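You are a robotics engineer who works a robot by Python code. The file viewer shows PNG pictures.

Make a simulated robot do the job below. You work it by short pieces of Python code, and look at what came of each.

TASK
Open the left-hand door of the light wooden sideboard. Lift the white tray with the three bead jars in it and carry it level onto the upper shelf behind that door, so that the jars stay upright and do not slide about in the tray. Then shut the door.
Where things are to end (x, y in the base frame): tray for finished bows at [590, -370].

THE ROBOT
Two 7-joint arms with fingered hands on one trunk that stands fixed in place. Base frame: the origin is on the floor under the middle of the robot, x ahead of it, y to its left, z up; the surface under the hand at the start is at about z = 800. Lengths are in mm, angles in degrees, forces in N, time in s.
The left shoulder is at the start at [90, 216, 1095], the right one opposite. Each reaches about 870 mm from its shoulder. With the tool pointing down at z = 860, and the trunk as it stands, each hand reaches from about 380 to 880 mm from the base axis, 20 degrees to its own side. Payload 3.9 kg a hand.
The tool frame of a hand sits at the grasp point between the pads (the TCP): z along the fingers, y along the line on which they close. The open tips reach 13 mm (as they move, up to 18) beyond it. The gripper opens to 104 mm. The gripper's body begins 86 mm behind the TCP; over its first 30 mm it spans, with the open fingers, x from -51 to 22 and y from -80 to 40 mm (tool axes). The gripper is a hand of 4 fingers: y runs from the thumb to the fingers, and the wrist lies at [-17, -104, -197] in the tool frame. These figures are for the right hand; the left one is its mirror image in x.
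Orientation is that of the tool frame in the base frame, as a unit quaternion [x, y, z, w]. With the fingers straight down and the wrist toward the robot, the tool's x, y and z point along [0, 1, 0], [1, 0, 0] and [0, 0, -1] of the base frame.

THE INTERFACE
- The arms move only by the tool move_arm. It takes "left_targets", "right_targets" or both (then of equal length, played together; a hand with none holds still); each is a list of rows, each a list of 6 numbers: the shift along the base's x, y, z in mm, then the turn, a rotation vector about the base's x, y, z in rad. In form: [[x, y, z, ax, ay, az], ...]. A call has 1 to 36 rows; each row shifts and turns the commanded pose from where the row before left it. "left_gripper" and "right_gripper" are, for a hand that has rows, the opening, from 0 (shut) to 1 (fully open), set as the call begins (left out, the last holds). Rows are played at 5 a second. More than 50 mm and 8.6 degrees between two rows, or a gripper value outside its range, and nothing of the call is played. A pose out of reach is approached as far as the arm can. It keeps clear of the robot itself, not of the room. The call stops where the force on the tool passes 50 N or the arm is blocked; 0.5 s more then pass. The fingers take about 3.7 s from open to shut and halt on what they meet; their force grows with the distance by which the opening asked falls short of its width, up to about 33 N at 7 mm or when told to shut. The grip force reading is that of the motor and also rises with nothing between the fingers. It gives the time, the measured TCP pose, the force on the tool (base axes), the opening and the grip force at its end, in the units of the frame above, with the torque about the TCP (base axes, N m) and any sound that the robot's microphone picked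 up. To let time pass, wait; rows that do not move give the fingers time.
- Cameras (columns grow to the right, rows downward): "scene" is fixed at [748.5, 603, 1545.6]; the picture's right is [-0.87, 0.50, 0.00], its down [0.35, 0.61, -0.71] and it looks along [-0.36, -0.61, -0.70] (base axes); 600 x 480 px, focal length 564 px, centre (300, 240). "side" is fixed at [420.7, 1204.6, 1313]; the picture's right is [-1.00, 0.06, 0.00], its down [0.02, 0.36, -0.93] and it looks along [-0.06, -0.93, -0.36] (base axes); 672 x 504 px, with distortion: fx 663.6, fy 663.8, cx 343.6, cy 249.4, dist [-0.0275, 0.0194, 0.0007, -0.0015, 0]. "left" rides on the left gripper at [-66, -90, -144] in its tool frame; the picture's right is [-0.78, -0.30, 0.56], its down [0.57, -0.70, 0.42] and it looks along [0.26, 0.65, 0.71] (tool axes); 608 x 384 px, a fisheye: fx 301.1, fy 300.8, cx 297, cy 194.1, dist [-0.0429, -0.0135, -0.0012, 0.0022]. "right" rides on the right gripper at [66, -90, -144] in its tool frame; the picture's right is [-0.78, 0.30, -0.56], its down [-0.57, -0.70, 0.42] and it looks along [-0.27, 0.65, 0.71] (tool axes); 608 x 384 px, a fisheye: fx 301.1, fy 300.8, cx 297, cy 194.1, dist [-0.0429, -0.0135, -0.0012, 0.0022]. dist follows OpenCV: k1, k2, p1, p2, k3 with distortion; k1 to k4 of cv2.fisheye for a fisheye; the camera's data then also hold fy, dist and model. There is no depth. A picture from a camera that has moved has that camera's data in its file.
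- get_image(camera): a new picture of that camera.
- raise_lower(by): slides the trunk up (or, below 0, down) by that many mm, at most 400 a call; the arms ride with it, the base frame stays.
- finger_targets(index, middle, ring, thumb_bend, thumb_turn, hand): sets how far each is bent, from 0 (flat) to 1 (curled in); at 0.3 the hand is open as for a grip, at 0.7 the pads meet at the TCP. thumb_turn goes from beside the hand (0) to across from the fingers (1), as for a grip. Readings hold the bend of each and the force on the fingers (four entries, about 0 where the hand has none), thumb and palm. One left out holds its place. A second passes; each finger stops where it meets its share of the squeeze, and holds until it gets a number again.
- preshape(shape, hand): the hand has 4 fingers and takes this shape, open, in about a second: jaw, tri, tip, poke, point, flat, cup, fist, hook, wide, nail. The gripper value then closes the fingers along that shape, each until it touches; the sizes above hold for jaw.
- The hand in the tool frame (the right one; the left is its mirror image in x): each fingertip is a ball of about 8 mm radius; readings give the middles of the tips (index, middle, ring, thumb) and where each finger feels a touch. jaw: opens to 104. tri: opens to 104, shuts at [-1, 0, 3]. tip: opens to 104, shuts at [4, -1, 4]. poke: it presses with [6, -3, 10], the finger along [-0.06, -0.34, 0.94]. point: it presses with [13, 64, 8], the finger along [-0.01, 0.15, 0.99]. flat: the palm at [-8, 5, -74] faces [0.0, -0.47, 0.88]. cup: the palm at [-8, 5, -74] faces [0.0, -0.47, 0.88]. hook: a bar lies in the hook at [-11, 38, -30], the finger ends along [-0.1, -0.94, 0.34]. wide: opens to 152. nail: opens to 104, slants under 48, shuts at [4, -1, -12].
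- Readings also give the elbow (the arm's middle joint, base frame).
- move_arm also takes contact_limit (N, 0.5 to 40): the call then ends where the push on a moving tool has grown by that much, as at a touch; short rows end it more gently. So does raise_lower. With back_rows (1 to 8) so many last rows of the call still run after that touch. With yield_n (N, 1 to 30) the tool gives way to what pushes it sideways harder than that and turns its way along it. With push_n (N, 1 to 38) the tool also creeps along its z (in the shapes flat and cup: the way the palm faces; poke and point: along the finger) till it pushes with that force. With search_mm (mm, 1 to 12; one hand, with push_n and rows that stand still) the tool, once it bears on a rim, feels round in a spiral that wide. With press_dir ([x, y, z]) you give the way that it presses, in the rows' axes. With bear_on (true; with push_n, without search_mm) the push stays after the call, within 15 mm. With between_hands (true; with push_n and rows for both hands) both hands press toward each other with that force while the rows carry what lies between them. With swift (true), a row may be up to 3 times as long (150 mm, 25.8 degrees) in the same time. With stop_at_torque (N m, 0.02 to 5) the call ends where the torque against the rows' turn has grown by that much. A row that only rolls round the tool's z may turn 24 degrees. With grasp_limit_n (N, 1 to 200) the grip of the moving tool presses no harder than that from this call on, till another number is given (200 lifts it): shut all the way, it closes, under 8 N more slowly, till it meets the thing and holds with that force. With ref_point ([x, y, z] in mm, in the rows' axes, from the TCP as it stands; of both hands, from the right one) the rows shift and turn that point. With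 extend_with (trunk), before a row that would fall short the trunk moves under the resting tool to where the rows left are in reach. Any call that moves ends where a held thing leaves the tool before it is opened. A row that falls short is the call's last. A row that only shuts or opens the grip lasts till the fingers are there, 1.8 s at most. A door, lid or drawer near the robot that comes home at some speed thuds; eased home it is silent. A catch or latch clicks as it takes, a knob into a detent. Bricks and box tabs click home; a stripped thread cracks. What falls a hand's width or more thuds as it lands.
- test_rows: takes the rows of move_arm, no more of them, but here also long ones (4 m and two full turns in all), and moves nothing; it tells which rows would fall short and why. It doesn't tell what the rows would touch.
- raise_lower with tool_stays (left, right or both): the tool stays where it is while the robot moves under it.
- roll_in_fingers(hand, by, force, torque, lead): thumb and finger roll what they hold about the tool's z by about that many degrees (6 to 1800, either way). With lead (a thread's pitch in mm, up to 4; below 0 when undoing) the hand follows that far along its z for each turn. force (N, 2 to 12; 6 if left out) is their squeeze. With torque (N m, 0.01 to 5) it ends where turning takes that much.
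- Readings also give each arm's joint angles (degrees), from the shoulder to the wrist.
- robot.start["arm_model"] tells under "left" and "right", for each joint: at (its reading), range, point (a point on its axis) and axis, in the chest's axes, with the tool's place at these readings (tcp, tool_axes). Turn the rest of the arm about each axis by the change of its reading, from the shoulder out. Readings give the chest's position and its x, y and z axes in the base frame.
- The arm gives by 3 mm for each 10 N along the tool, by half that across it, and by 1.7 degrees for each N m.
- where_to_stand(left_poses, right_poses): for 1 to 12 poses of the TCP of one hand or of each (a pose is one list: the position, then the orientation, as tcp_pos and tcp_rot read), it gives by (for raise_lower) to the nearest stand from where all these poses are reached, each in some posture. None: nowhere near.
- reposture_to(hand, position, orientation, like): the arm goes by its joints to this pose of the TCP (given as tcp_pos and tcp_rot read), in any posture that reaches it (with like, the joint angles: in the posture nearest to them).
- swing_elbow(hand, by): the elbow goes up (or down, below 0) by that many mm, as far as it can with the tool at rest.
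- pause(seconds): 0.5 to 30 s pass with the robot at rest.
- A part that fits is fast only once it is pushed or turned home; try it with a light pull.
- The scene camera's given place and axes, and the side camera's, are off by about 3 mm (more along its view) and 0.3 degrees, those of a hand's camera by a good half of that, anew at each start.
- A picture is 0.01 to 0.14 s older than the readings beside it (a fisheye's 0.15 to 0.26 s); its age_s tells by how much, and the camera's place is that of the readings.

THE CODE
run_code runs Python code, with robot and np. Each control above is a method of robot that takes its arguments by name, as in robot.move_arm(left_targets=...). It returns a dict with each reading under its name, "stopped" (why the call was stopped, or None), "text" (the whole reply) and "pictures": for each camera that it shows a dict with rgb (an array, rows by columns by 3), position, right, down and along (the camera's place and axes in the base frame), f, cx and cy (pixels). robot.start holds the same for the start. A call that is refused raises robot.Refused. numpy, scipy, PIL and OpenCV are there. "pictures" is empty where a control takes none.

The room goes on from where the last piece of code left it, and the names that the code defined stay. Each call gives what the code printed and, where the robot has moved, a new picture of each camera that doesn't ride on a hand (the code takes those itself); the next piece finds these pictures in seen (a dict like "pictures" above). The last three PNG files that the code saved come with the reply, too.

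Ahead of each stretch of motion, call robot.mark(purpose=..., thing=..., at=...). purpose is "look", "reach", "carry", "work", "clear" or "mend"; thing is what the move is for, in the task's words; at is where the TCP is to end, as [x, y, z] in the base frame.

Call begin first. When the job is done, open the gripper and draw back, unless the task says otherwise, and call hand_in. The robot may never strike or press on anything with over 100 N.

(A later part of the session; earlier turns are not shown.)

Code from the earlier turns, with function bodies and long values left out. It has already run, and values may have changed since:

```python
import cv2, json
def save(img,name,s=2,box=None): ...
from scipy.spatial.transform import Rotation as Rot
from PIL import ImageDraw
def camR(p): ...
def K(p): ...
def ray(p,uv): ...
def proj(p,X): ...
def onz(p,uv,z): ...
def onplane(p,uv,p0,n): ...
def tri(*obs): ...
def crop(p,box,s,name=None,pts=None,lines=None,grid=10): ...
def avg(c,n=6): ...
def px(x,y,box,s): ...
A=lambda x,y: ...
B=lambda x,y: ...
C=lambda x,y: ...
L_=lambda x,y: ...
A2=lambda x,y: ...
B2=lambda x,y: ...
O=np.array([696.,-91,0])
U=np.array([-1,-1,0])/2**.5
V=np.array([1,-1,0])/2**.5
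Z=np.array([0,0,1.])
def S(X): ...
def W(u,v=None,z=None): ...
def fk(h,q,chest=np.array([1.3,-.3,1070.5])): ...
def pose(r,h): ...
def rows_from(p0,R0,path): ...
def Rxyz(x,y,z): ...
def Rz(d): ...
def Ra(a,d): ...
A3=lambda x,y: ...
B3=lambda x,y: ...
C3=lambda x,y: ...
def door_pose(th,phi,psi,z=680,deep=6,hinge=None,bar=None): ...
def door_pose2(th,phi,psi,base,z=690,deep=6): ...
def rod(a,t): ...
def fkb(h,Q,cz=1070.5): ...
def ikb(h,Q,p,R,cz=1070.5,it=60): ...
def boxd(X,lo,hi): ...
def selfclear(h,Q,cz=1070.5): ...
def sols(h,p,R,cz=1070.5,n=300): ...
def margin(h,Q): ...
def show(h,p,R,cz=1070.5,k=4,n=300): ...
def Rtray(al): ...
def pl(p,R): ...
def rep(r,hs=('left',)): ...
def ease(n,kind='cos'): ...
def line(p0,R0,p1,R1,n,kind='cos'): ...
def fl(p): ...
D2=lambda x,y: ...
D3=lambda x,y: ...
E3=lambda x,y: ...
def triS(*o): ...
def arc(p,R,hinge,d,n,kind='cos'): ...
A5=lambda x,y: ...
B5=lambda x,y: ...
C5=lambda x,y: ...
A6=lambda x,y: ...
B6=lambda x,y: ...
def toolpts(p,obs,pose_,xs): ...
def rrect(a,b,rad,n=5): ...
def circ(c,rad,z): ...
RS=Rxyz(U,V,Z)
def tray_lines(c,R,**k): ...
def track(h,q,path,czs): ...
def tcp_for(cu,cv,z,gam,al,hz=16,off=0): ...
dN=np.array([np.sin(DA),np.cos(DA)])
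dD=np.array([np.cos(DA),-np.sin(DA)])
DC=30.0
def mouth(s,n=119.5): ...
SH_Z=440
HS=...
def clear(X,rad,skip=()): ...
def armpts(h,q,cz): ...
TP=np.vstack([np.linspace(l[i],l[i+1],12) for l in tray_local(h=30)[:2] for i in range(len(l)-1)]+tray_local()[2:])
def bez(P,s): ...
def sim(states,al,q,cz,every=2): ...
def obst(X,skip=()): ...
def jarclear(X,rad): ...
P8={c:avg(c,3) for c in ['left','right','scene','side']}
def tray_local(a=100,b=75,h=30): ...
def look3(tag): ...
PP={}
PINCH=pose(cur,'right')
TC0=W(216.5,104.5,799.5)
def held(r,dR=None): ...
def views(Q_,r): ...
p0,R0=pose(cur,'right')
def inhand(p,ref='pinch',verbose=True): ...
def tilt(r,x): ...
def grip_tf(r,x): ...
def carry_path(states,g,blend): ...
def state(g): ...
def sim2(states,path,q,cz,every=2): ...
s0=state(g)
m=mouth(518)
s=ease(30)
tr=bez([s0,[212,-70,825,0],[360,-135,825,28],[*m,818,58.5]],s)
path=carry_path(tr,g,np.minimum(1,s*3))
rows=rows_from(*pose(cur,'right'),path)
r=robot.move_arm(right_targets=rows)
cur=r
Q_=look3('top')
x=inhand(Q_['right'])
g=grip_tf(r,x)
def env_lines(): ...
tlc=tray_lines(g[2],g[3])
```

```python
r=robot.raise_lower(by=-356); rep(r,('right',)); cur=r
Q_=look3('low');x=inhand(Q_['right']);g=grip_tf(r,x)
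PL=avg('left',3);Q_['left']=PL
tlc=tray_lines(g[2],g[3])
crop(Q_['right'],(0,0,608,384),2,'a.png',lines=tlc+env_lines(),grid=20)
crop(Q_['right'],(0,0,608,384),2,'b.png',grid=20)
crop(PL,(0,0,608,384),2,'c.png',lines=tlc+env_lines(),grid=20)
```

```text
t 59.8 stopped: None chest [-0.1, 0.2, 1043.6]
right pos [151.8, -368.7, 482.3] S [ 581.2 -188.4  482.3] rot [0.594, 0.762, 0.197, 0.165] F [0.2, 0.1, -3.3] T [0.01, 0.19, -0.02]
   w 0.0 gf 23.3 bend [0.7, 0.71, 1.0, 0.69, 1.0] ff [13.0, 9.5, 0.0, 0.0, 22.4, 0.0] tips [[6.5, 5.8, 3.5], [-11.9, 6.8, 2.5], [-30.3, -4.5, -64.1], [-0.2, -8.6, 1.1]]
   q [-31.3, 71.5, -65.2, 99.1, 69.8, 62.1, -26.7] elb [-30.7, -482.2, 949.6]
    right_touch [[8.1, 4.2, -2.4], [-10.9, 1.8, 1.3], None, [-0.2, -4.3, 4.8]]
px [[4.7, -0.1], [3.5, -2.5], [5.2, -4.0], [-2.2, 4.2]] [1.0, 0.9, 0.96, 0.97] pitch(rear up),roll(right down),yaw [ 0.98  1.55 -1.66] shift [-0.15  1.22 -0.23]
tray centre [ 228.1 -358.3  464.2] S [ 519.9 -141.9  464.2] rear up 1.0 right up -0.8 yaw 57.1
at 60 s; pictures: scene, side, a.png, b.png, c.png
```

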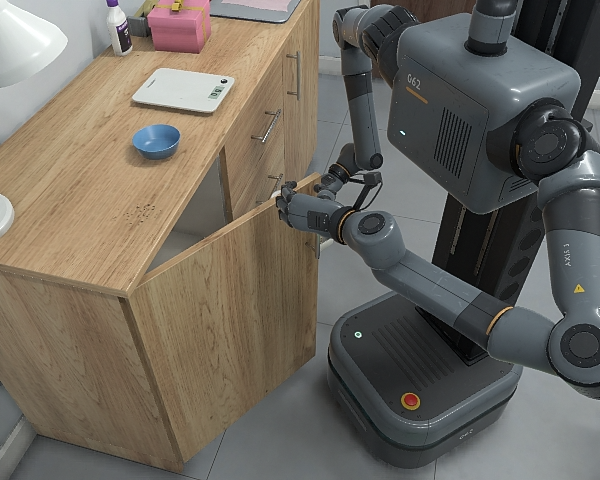

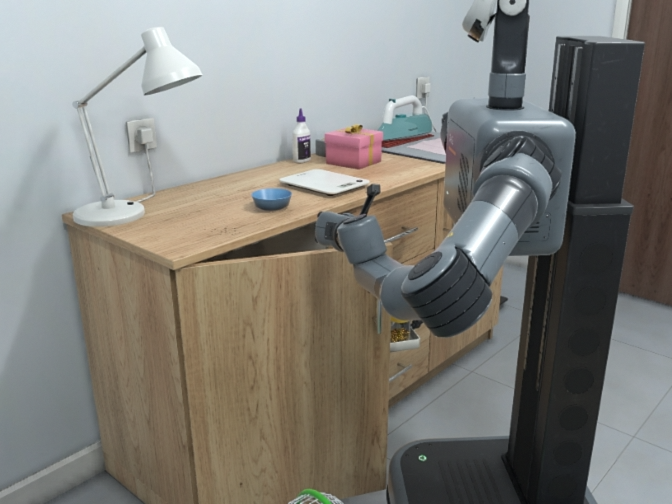

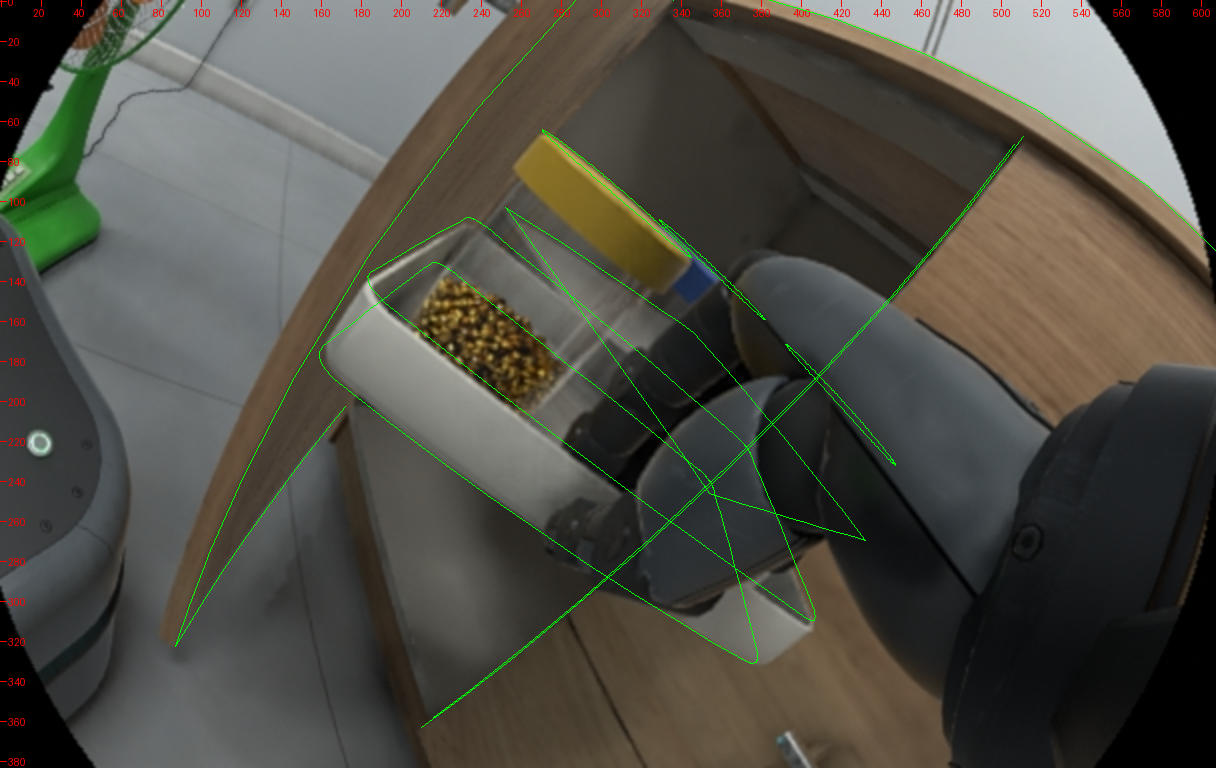

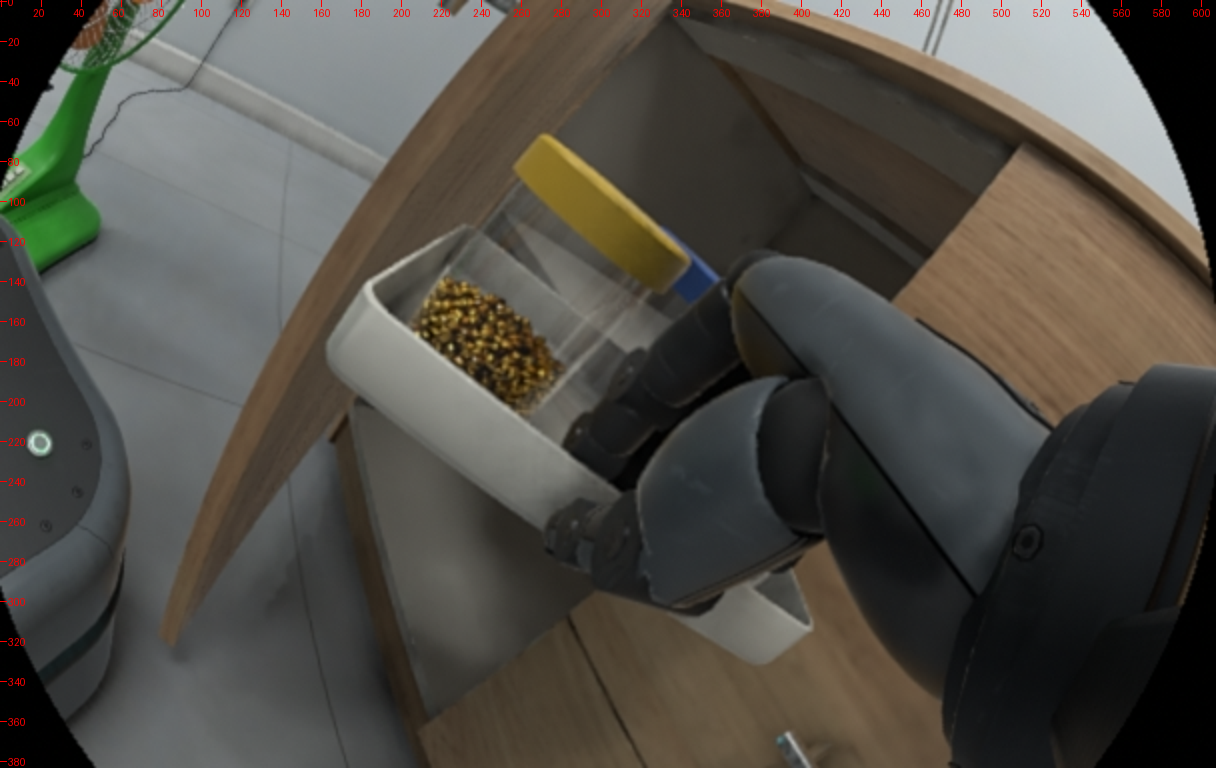

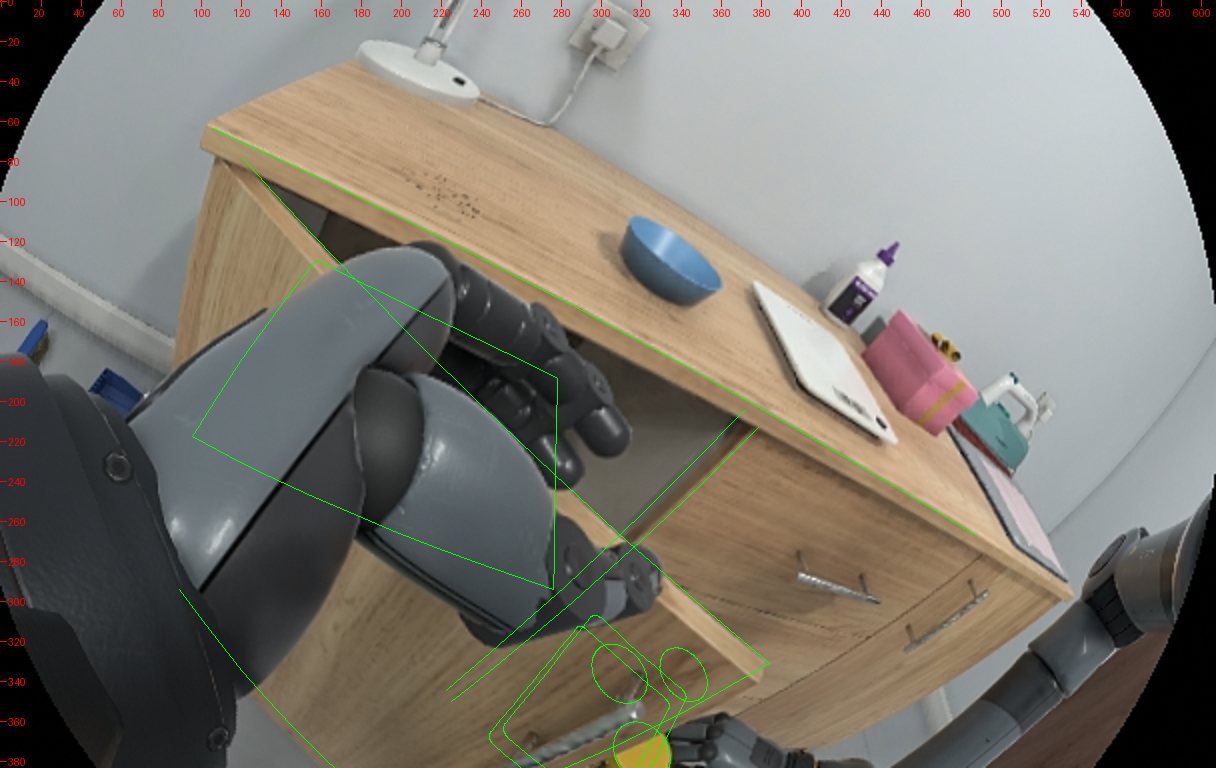

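```python
def bright(p,k=2.0): q=dict(p);q['rgb']=np.clip(p['rgb'].astype(float)*k,0,255).astype(np.uint8);return q
crop(bright(PP['low']['right'],1.7),(220,80,340,190),10,'a.png')
crop(bright(PP['top']['right'],2),(150,180,310,384),6,'b.png')
crop(bright(P8['left'],1.3),(130,260,280,384),8,'c.png')
```

```text
at 60 s; pictures: a.png, b.png, c.png
```

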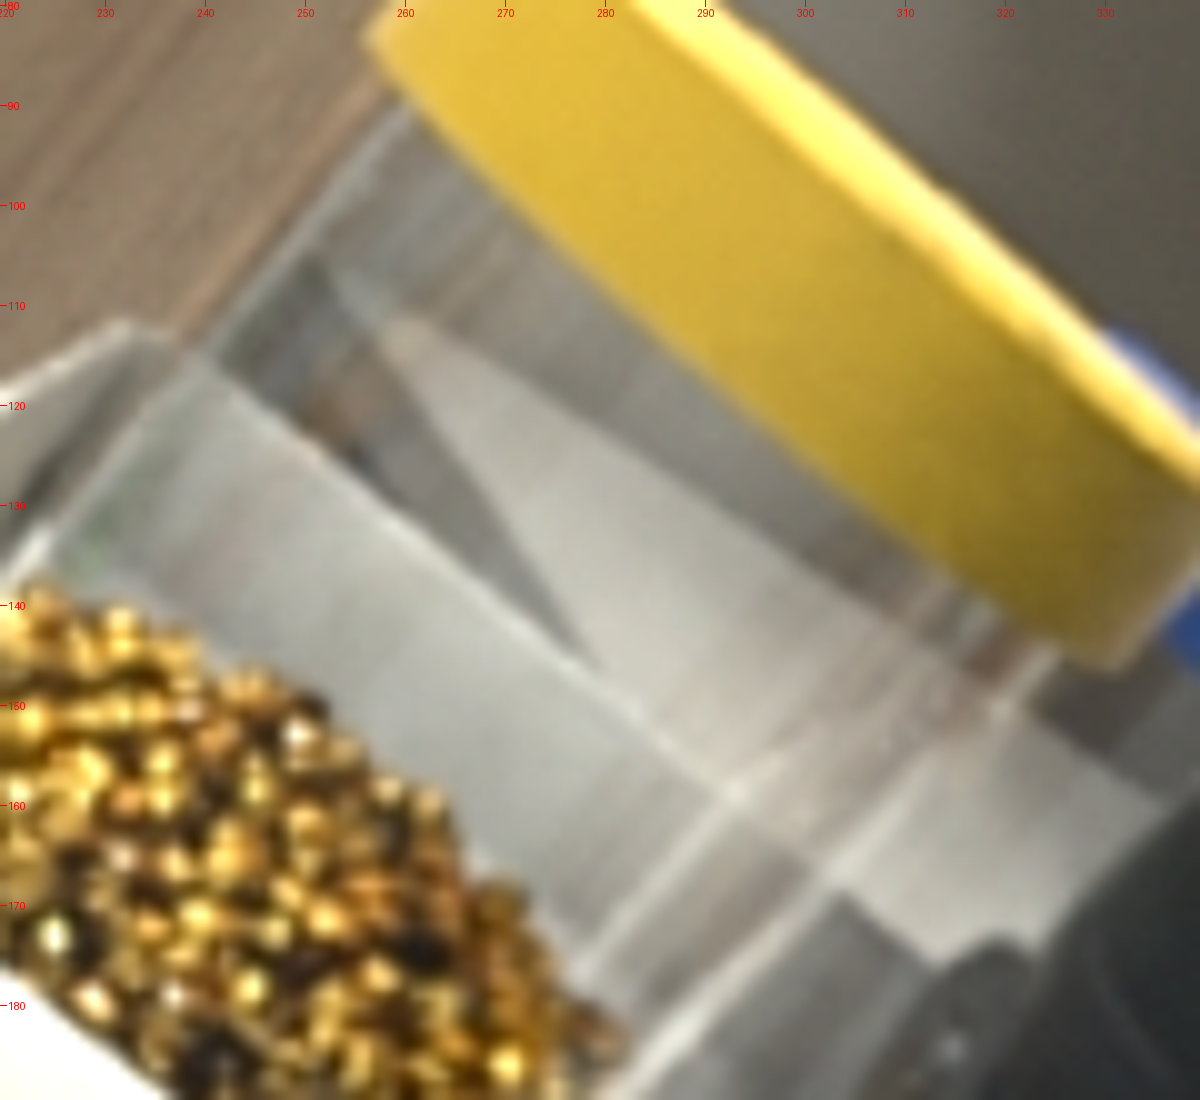

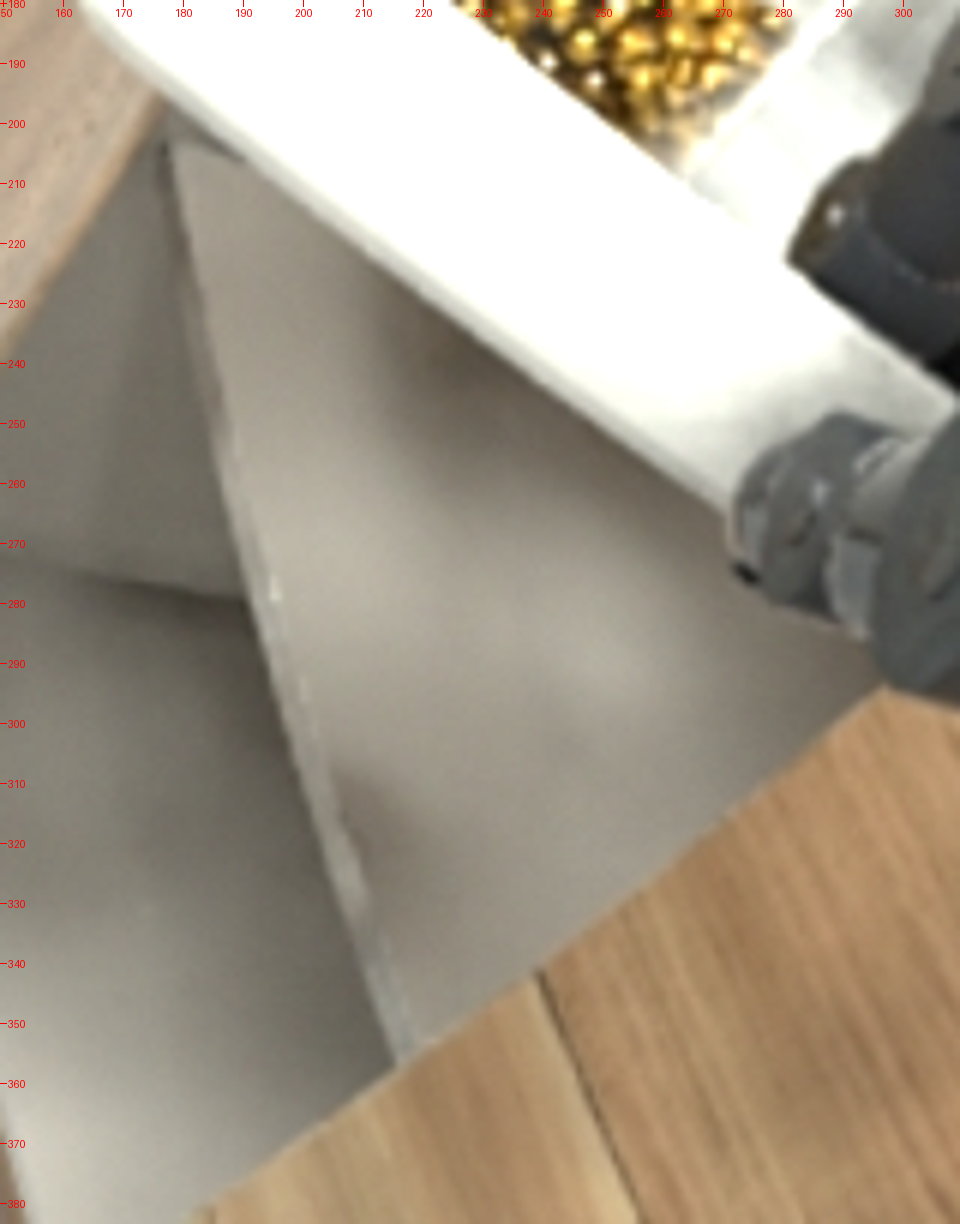

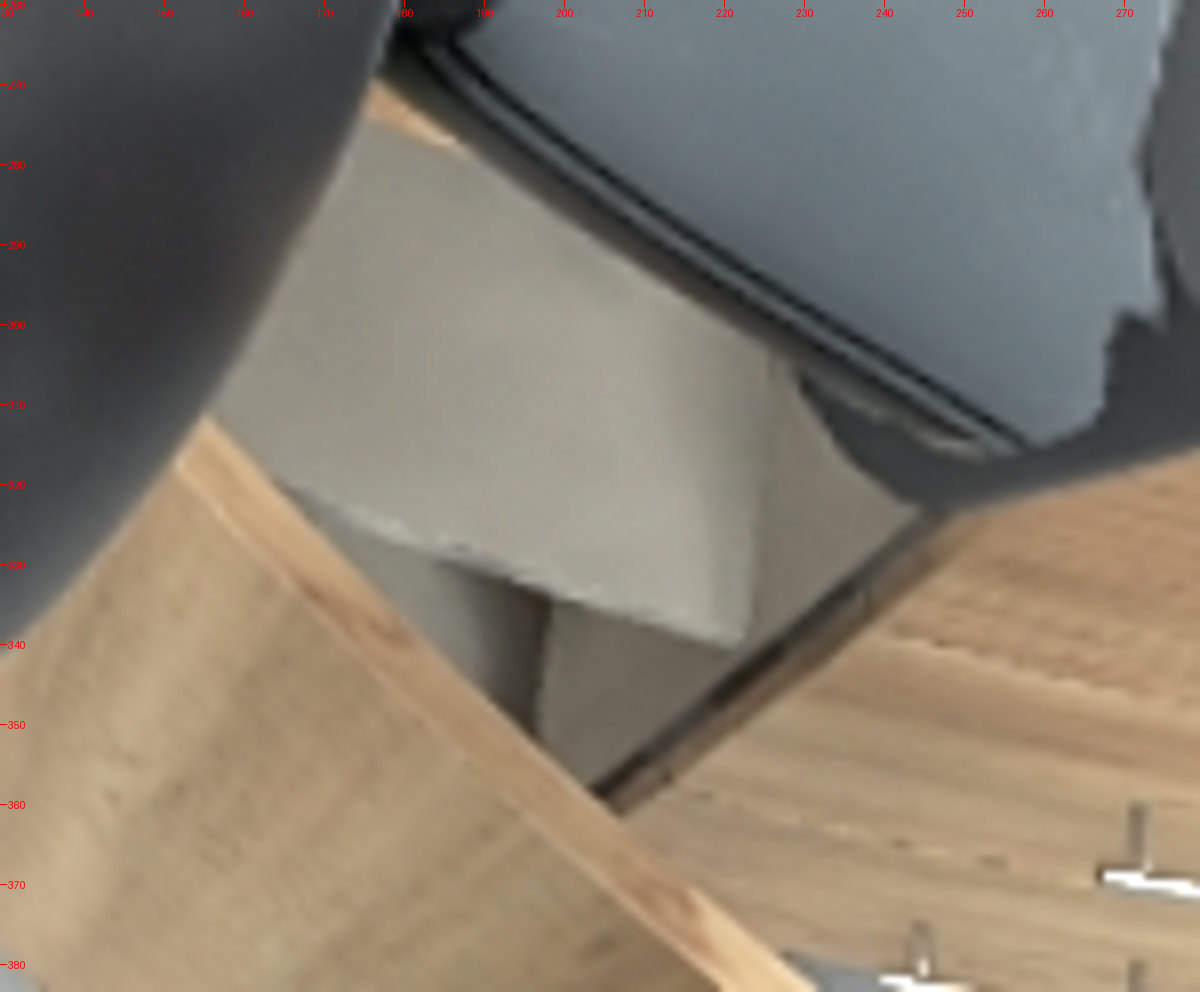

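```python
F1=lambda x,y:(PP['low']['right'],px(x,y,(220,80),10));F2=lambda x,y:(PP['top']['right'],px(x,y,(150,180),6));F3=lambda x,y:(P8['left'],px(x,y,(130,260),8))
print('FL corner',triS(F1(316,250),F2(168,138)))
# front top edge as a line along u: intersect rays in the v-z plane
A_=[];b_=[]
for o in [F1(450,440),F1(600,665),F2(275,590),F2(412,1040),F3(390,520),F3(650,610),C5(825,100),C5(1040,780)]:
    c_,d_=ray(*o);c_=S(c_);d_=np.array([d_@V,d_[2]]);n_=np.array([d_[1],-d_[0]])/np.linalg.norm(d_);A_.append(n_);b_.append(n_@c_[1:])
sol=np.linalg.lstsq(np.array(A_),np.array(b_),rcond=None)[0];print(sol,np.array(A_)@sol-b_)
print('right end',[S(onz(*o,sol[1])) for o in [F3(748,635),F3(770,400)]])
print('door edge',[ (dD@S(X)[:2],dN@S(X)[:2],X[2]) for X in [onplane(PP['top']['right'],uv,W(*(dD*492),0),W(*dD,0)-O) for uv in [(159,165),(146,158)]]+[onplane(PP['low']['right'],uv,W(*(dD*492),0),W(*dD,0)-O) for uv in [(160,132),(200,70)]]])
print('drawer edge',[S(onplane(PP['low']['right'],uv,W(0,9,0),V)) for uv in [(446,151),(284,308),(511,72)]])
```

```text
FL corner (array([ 14.9,  42.8, 433.3]), [2.7, 2.7])
[ 44.65 432.16] [ 0.76 -0.85 -1.84 -3.86  5.65  4.04 -3.96 -0.26]
right end [array([490.18,  51.05, 432.16]), array([488.25, 171.  , 432.16])]
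door edge [(np.float64(491.9999999999999), np.float64(28.84646599155164), np.float64(776.4914021498377)), (np.float64(491.9999999999999), np.float64(13.61665019415601), np.float64(773.594573450562)), (np.float64(491.99999999999994), np.float64(12.634212012425209), np.float64(446.8543784694595)), (np.float64(491.99999999999983), np.float64(11.518625427519936), np.float64(514.7637430769089))]
drawer edge [array([503.63,   9.  , 617.73]), array([504.12,   9.  , 305.97]), array([504.53,   9.  , 770.61])]
at 60 s; pictures: none, as the robot has not moved
```

```python
SH_Z=433
pl2=(np.array([561.2,-253.3,840.5]),Rot.from_quat([0.89,0.372,0.101,0.244]))
X,e=tri((PP['lift2']['scene'],px(1028,532,(55,110),6)),(PP['lift2']['side'],px(652,432,(160,130),6)));print('camera body',pl2[1].inv().apply(X-pl2[0]),e)
def spheres(p,box,s,pose_):
    im=crop(p,box,s,grid=20);d=ImageDraw.Draw(im);X=pose_[0]+pose_[1].apply(HS[:,:3])
    for (u,v),x_,rad in zip(proj(p,X),X,HS[:,3]):
        rr=rad*p['f']/np.dot(x_-p['position'],p['along'])*s;a,b=(u-box[0]+.5)*s,(v-box[1]+.5)*s;d.ellipse([a-rr,b-rr,a+rr,b+rr],outline=(0,255,0))
    return im
HS[11]=[69,-98,-152,20]
spheres(PP['lift2']['scene'],(130,80,310,230),6,pl2).save('a.png')
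spheres(PP['lift2']['side'],(220,110,360,240),7,pl2).save('b.png')
spheres(PP['top']['side'],(390,100,530,220),7,(np.array([151.8,-369.2,837.6]),Rot.from_quat([0.594,0.763,0.197,0.164]))).save('c.png')
```

```text
camera body [  73.15  -98.5  -157.92] [1.2, 1.2]
at 60 s; pictures: a.png, b.png, c.png
```

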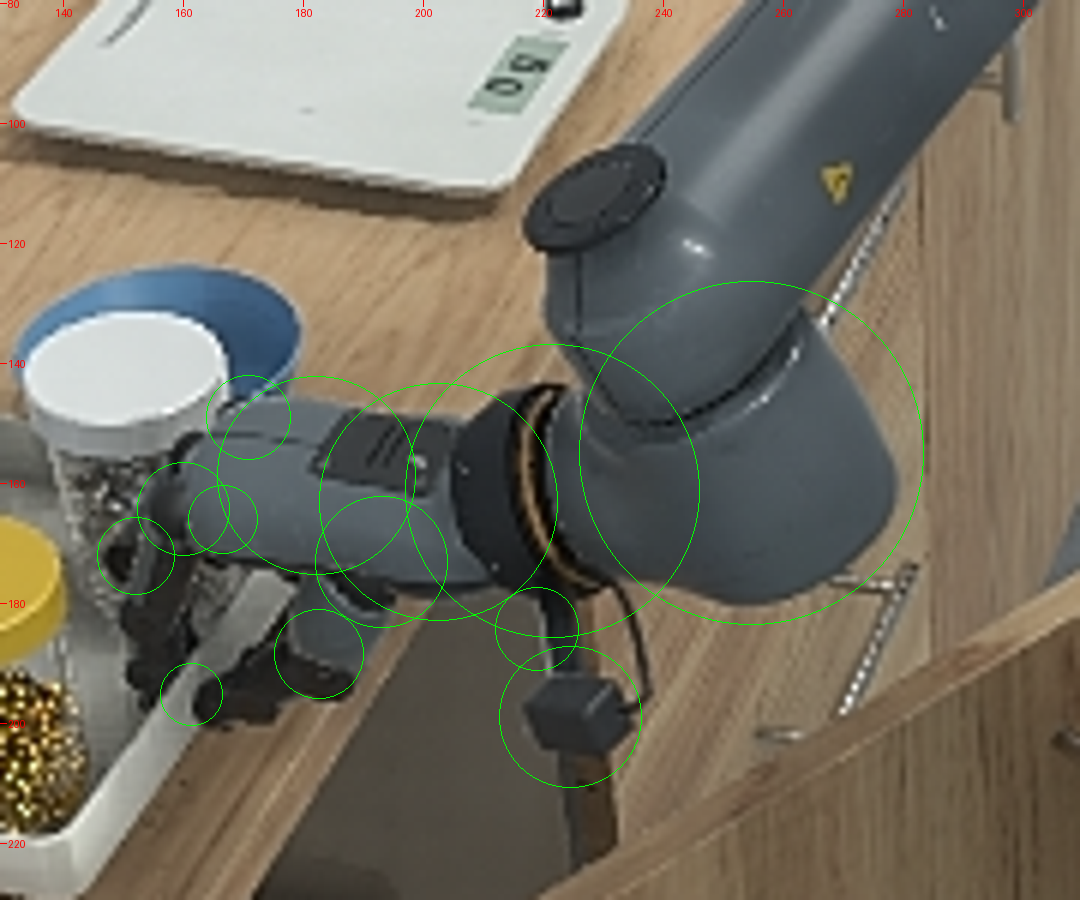

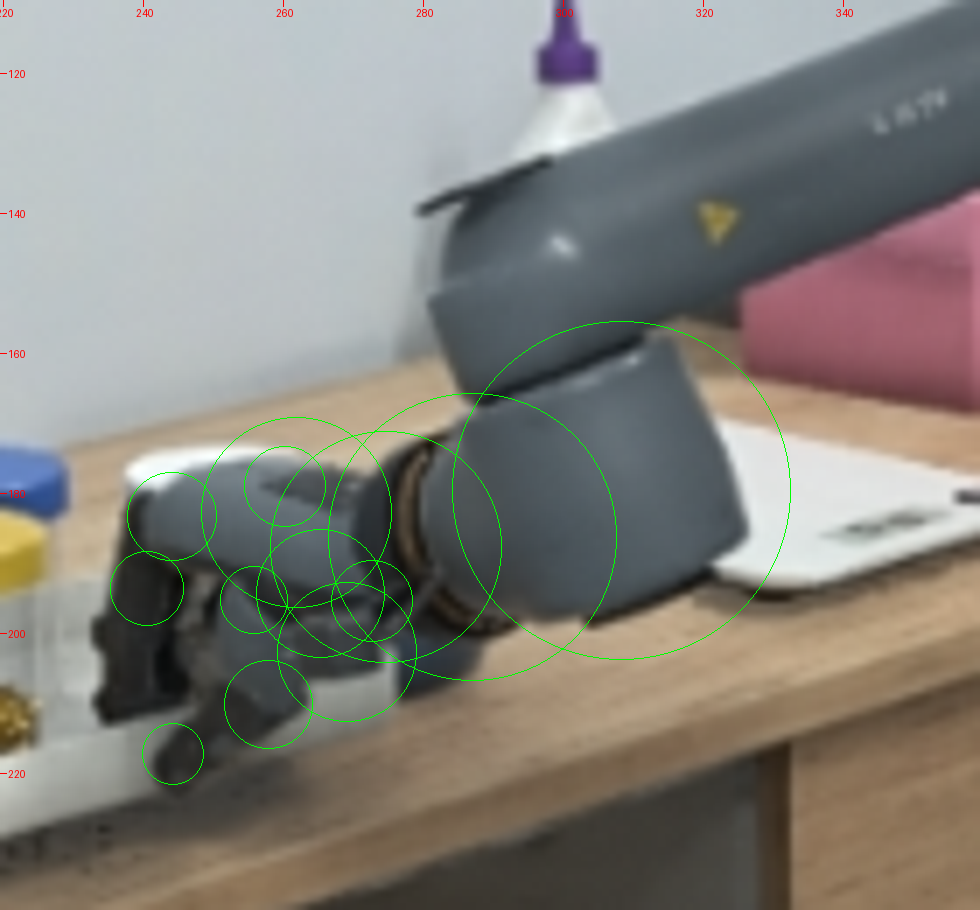

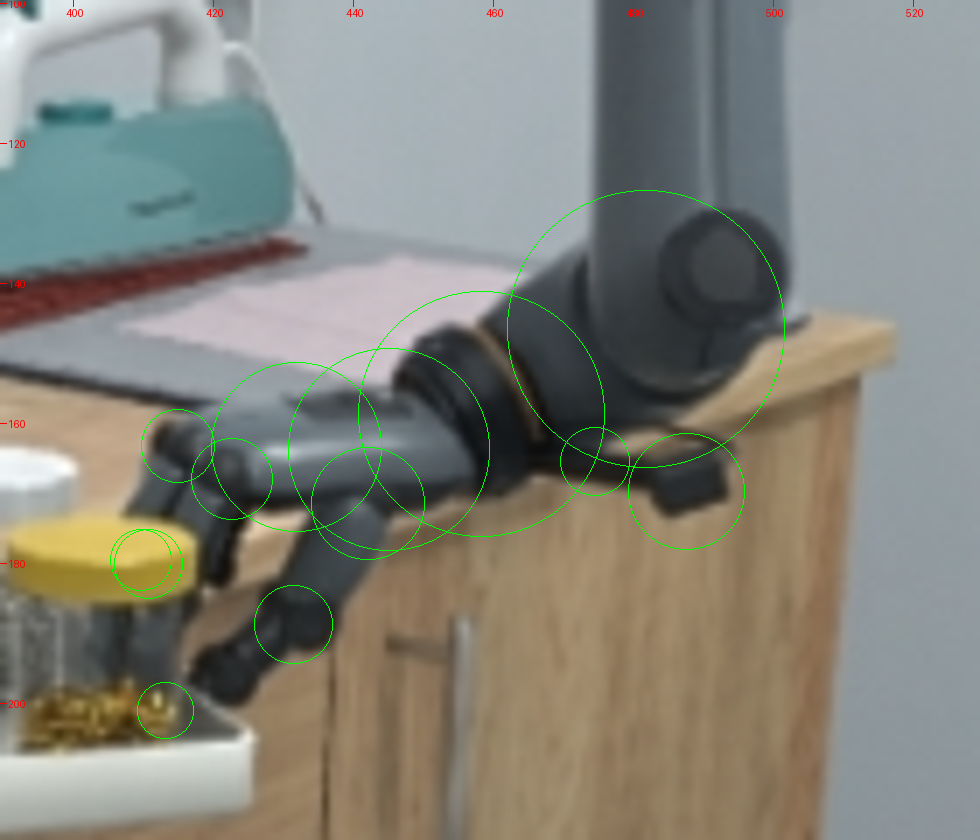

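```python
HS[11]=[70,-97,-155,17];HS[9,3]=36;HS[8,3]=32
def armpts(h,q,cz):
    _,_,pts,axs=fkb(h,np.array([q[:7]]),cz);pts=pts[0];axs=axs[0]
    e=pts[4]+axs[4]*np.dot(pts[5]-pts[4],axs[4]);o=(e-pts[5]);o/=np.linalg.norm(o)
    X=np.vstack([np.linspace(pts[2],pts[3],4),np.linspace(pts[4],e,7),e+o*14,pts[5]]);return X,np.r_[55,55,55,65,46,42,40,38,38,38,42,36,50]
def doorclr(p,R):
    X=p+R.apply(HS[:,:3]);return (S(X)[:,:2]@dN-DC-HS[:,3])[[10,11]].round(1)
for cu,cv,gam,dal in [(281,139,17,0),(283,141,20,0),(278,134,10,13),(276,131,12,13),(275,130,14,13),(279,130,12,12)]:
    p,R=carry_path([[cu,cv,SH_Z,gam]],g,[1])[0];R=Ra(Rz(gam).apply(U),-dal)*R
    print(cu,cv,gam,dal,doorclr(p,R),'front v',S(W(cu,cv,0)+(Rz(gam)*RS).apply(TP))[:,1].min().round(1),W(cu,cv,0),np.linalg.norm(W(cu,cv,0)[:2]-[590,-370]).round(1))
s0=state(g)
def resample(Pts,s,w=(1,1,1,2)):
    Pts=np.array(Pts);L=np.r_[0,np.cumsum(np.linalg.norm(np.diff(Pts,axis=0)*w,axis=1))];return np.stack([np.interp(s*L[-1],L,Pts[:,k]) for k in range(Pts.shape[1])],1)
t_=np.linspace(0,1,40)
dense=np.vstack([bez([s0,[*mouth(480,120),458,58.5],[*mouth(420,120),453,58.5],[*mouth(345,120),452,58.5]],t_),
  bez([[*mouth(345,120),452,58.5],[*mouth(270,120),450,58.5],[290,55,448,44],[284,112,444,29]],t_)[1:]])
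s=ease(30);ins=resample(dense,s);path=carry_path(ins,g,np.minimum(1,s*6))
qf=sim2(ins,path,cur['right_joint angles'],1043.6,2)
rows=rows_from(*pose(cur,'right'),path)
print(np.linalg.norm(np.array(rows)[:,:3],axis=1).round(),robot.test_rows(right_targets=rows)['text'])
```

```text
281 139 17 0 [21.6  5.3] front v 40.6 [ 595.59 -387.98    0.  ] 18.8
283 141 20 0 [35.2 15.1] front v 39.1 [ 595.59 -390.81    0.  ] 21.6
278 134 10 13 [16.3  3. ] front v 44.5 [ 594.18 -382.33    0.  ] 13.0
276 131 12 13 [18.4  2.6] front v 38.9 [ 593.47 -378.79    0.  ] 9.5
275 130 14 13 [23.   4.6] front v 35.3 [ 593.47 -377.38    0.  ] 8.2
279 130 12 12 [17.1  1.7] front v 37.9 [ 590.64 -380.21    0.  ] 10.2
[ 519. -141.  464.   57.] [-31.  72. -65.  99.  70.  62. -27.   1.] elb [ -29. -482.  950.] self 183 | dhandles 192(#12) | door 131(#2) | door 21(#112)
[ 512. -137.  463.   57.] [-31.  72. -65. 100.  70.  61. -27.   1.] elb [ -26. -482.  949.] self 184 | dhandles 187(#12) | door 126(#2) | door 20(#112)
[ 498. -129.  461.   58.] [-29.  72. -64. 100.  72.  59. -28.   1.] elb [ -22. -483.  947.] self 184 | dhandles 178(#12) | door 117(#2) | drawers 18(#10)
[ 479. -117.  458.   58.] [-28.  71. -63. 102.  73.  55. -30.   1.] elb [ -15. -484.  944.] self 185 | dhandles 165(#12) | door 107(#2) | drawers 19(#238)
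[ 454. -102.  456.   58.] [-25.  71. -61. 103.  76.  51. -31.   1.] elb [  -7. -484.  938.] self 185 | dhandles 150(#12) | door 94(#4) | drawers 18(#235)
[424. -84. 454.  58.] [-22.  70. -59. 103.  79.  47. -33.   1.] elb [   2. -482.  930.] self 184 | dhandles 134(#12) | door 87(#4) | drawers 19(#232)
[392. -65. 452.  58.] [-19.  68. -58. 103.  82.  43. -36.   1.] elb [  13. -480.  920.] self 183 | door 104(#11) | drawers 83(#3) | drawers 18(#229)
[359. -43. 452.  58.] [-16.  66. -55. 102.  87.  38. -39.   1.] elb [  25. -476.  907.] self 180 | door 71(#11) | door 70(#11) | door 20(#119)
[331. -17. 450.  56.] [-12.  63. -53. 101.  94.  34. -44.   1.] elb [  36. -469.  893.] self 176 | door 47(#11) | door 37(#11) | door 25(#119)
[311.  14. 449.  51.] [-10.  60. -49.  99. 104.  33. -51.   1.] elb [  48. -461.  878.] self 171 | door 41(#11) | door 23(#11) | door 36(#119)
[299.  43. 448.  45.] [ -7.  57. -47.  97. 114.  33. -59.   1.] elb [  61. -452.  865.] self 165 | door 44(#11) | door 19(#11) | door 50(#131)
[291.  69. 447.  40.] [ -4.  54. -46.  94. 122.  36. -64.   1.] elb [  74. -444.  854.] self 160 | door 46(#10) | door 17(#11) | door 64(#131)
[287.  90. 445.  35.] [ -1.  51. -45.  91. 127.  38. -68.   1.] elb [  85. -435.  846.] self 154 | door 46(#10) | door 15(#11) | door 77(#131)
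[285. 104. 445.  31.] [  0.  49. -44.  89. 130.  40. -70.   1.] elb [  94. -429.  839.] self 150 | door 46(#10) | door 15(#11) | divider 82(#215)
[284. 111. 444.  29.] [  1.  48. -44.  88. 132.  41. -71.   1.] elb [  99. -425.  836.] self 148 | door 45(#10) | door 15(#11) | divider 83(#215)
[284. 112. 444.  29.] [  1.  48. -44.  88. 132.  41. -71.   1.] elb [  99. -424.  836.] self 147 | door 45(#10) | door 15(#11) | divider 83(#215)
[ 1.  3.  5.  7.  9. 11. 12. 14. 15. 17. 18. 18. 19. 20. 20. 20. 19. 18. 17. 16. 15. 13. 12. 11.  9.  8.  6.  4.  3.  1.] every row is in reach
right fingertips at the last pose, as now bent (base frame): [[511.0, -339.0, 462.0], [506.0, -356.0, 463.0], [462.0, -363.0, 517.0], [497.0, -343.0, 457.0]]
at 60 s; pictures: scene, side
```

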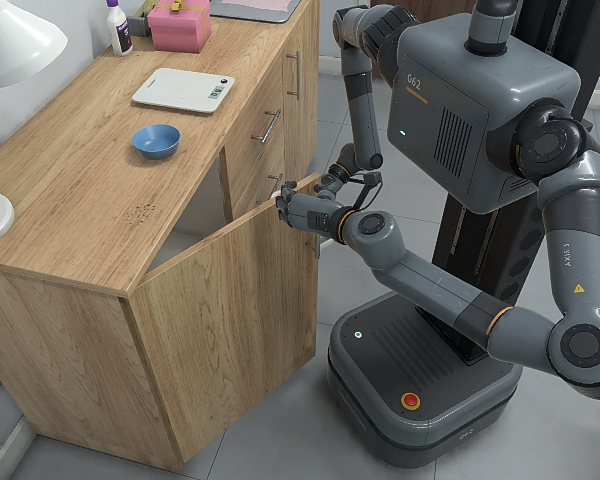

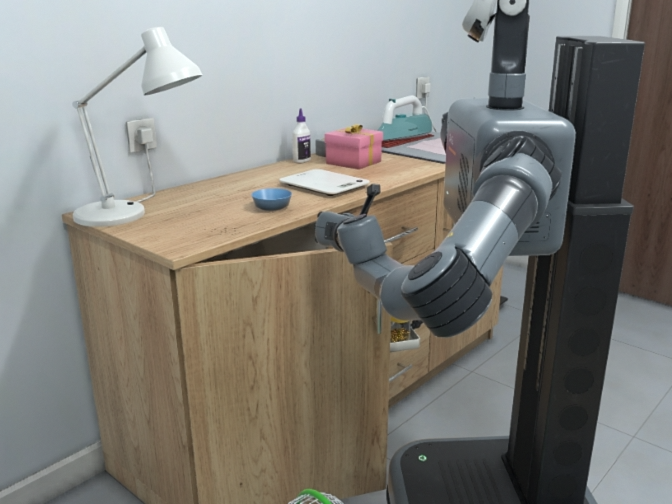

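```python
robot.mark(purpose='carry',thing='white tray with the three bead jars',at=fl(carry_path([[278,134,SH_Z,13]],g,[1])[0][0]))
r=robot.move_arm(right_targets=rows); rep(r,('right',)); cur=r
Q_=look3('in');x=inhand(Q_['right']);g=grip_tf(r,x)
Q_['left']=avg('left',3)
def env_lines():
    dz=lambda s_,n,z:W(*(dN*n+dD*s_),z)
    return [[dz(10,DC,779),dz(493,DC,779),dz(493,DC,78),dz(10,DC,78)],[W(0,0,800),W(900,0,800)],[W(501,9,778),W(501,9,78)],
            [W(28,45,SH_Z),W(490,45,SH_Z),W(490,470,SH_Z),W(28,470,SH_Z),W(28,45,SH_Z)]]
tlc=tray_lines(g[2],g[3])
crop(Q_['right'],(0,0,608,384),2,'a.png',lines=tlc+env_lines(),grid=20)
crop(Q_['scene'],(120,120,320,300),5,'b.png',lines=tlc,grid=20)
crop(Q_['left'],(100,50,450,384),3,'c.png',lines=tlc,grid=20)
```

```text
t 66.1 stopped: None chest [-1.3, -0.4, 1044.0]
right pos [503.3, -343.0, 463.0] S [314.5  41.9 463. ] rot [0.761, 0.599, 0.14, 0.206] F [0.2, 0.2, -3.7] T [0.08, 0.14, 0.0]
   w 0.0 gf 23.0 bend [0.7, 0.71, 1.0, 0.69, 1.0] ff [12.9, 9.3, 0.0, 0.1, 22.1, 0.0] tips [[6.5, 5.8, 3.5], [-11.9, 6.8, 2.5], [-30.3, -4.5, -64.1], [-0.2, -8.6, 1.1]]
   q [1.7, 47.8, -44.1, 87.4, 131.9, 41.0, -71.0] elb [101.9, -421.4, 837.0]
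    right_touch [[8.1, 4.6, -1.9], [-10.3, 2.1, 1.3], None, [0.0, -4.2, 4.2]]
    right joints allow a turn about the tool's z of [270.0, -330.0]
px [[7.8, 2.1], [4.2, -2.2], [4.8, -4.8], [-1.8, 5.0]] [1.0, 0.91, 0.94, 0.97] pitch(rear up),roll(right down),yaw [ 0.71  2.14 -1.31] shift [ 0.52 -0.08  0.08]
tray centre [ 573.9 -369.5  443.6] S [283.3 110.5 443.6] rear up -0.3 right up -0.4 yaw 29.5
at 66 s; pictures: scene, side, a.png, b.png, c.png
```

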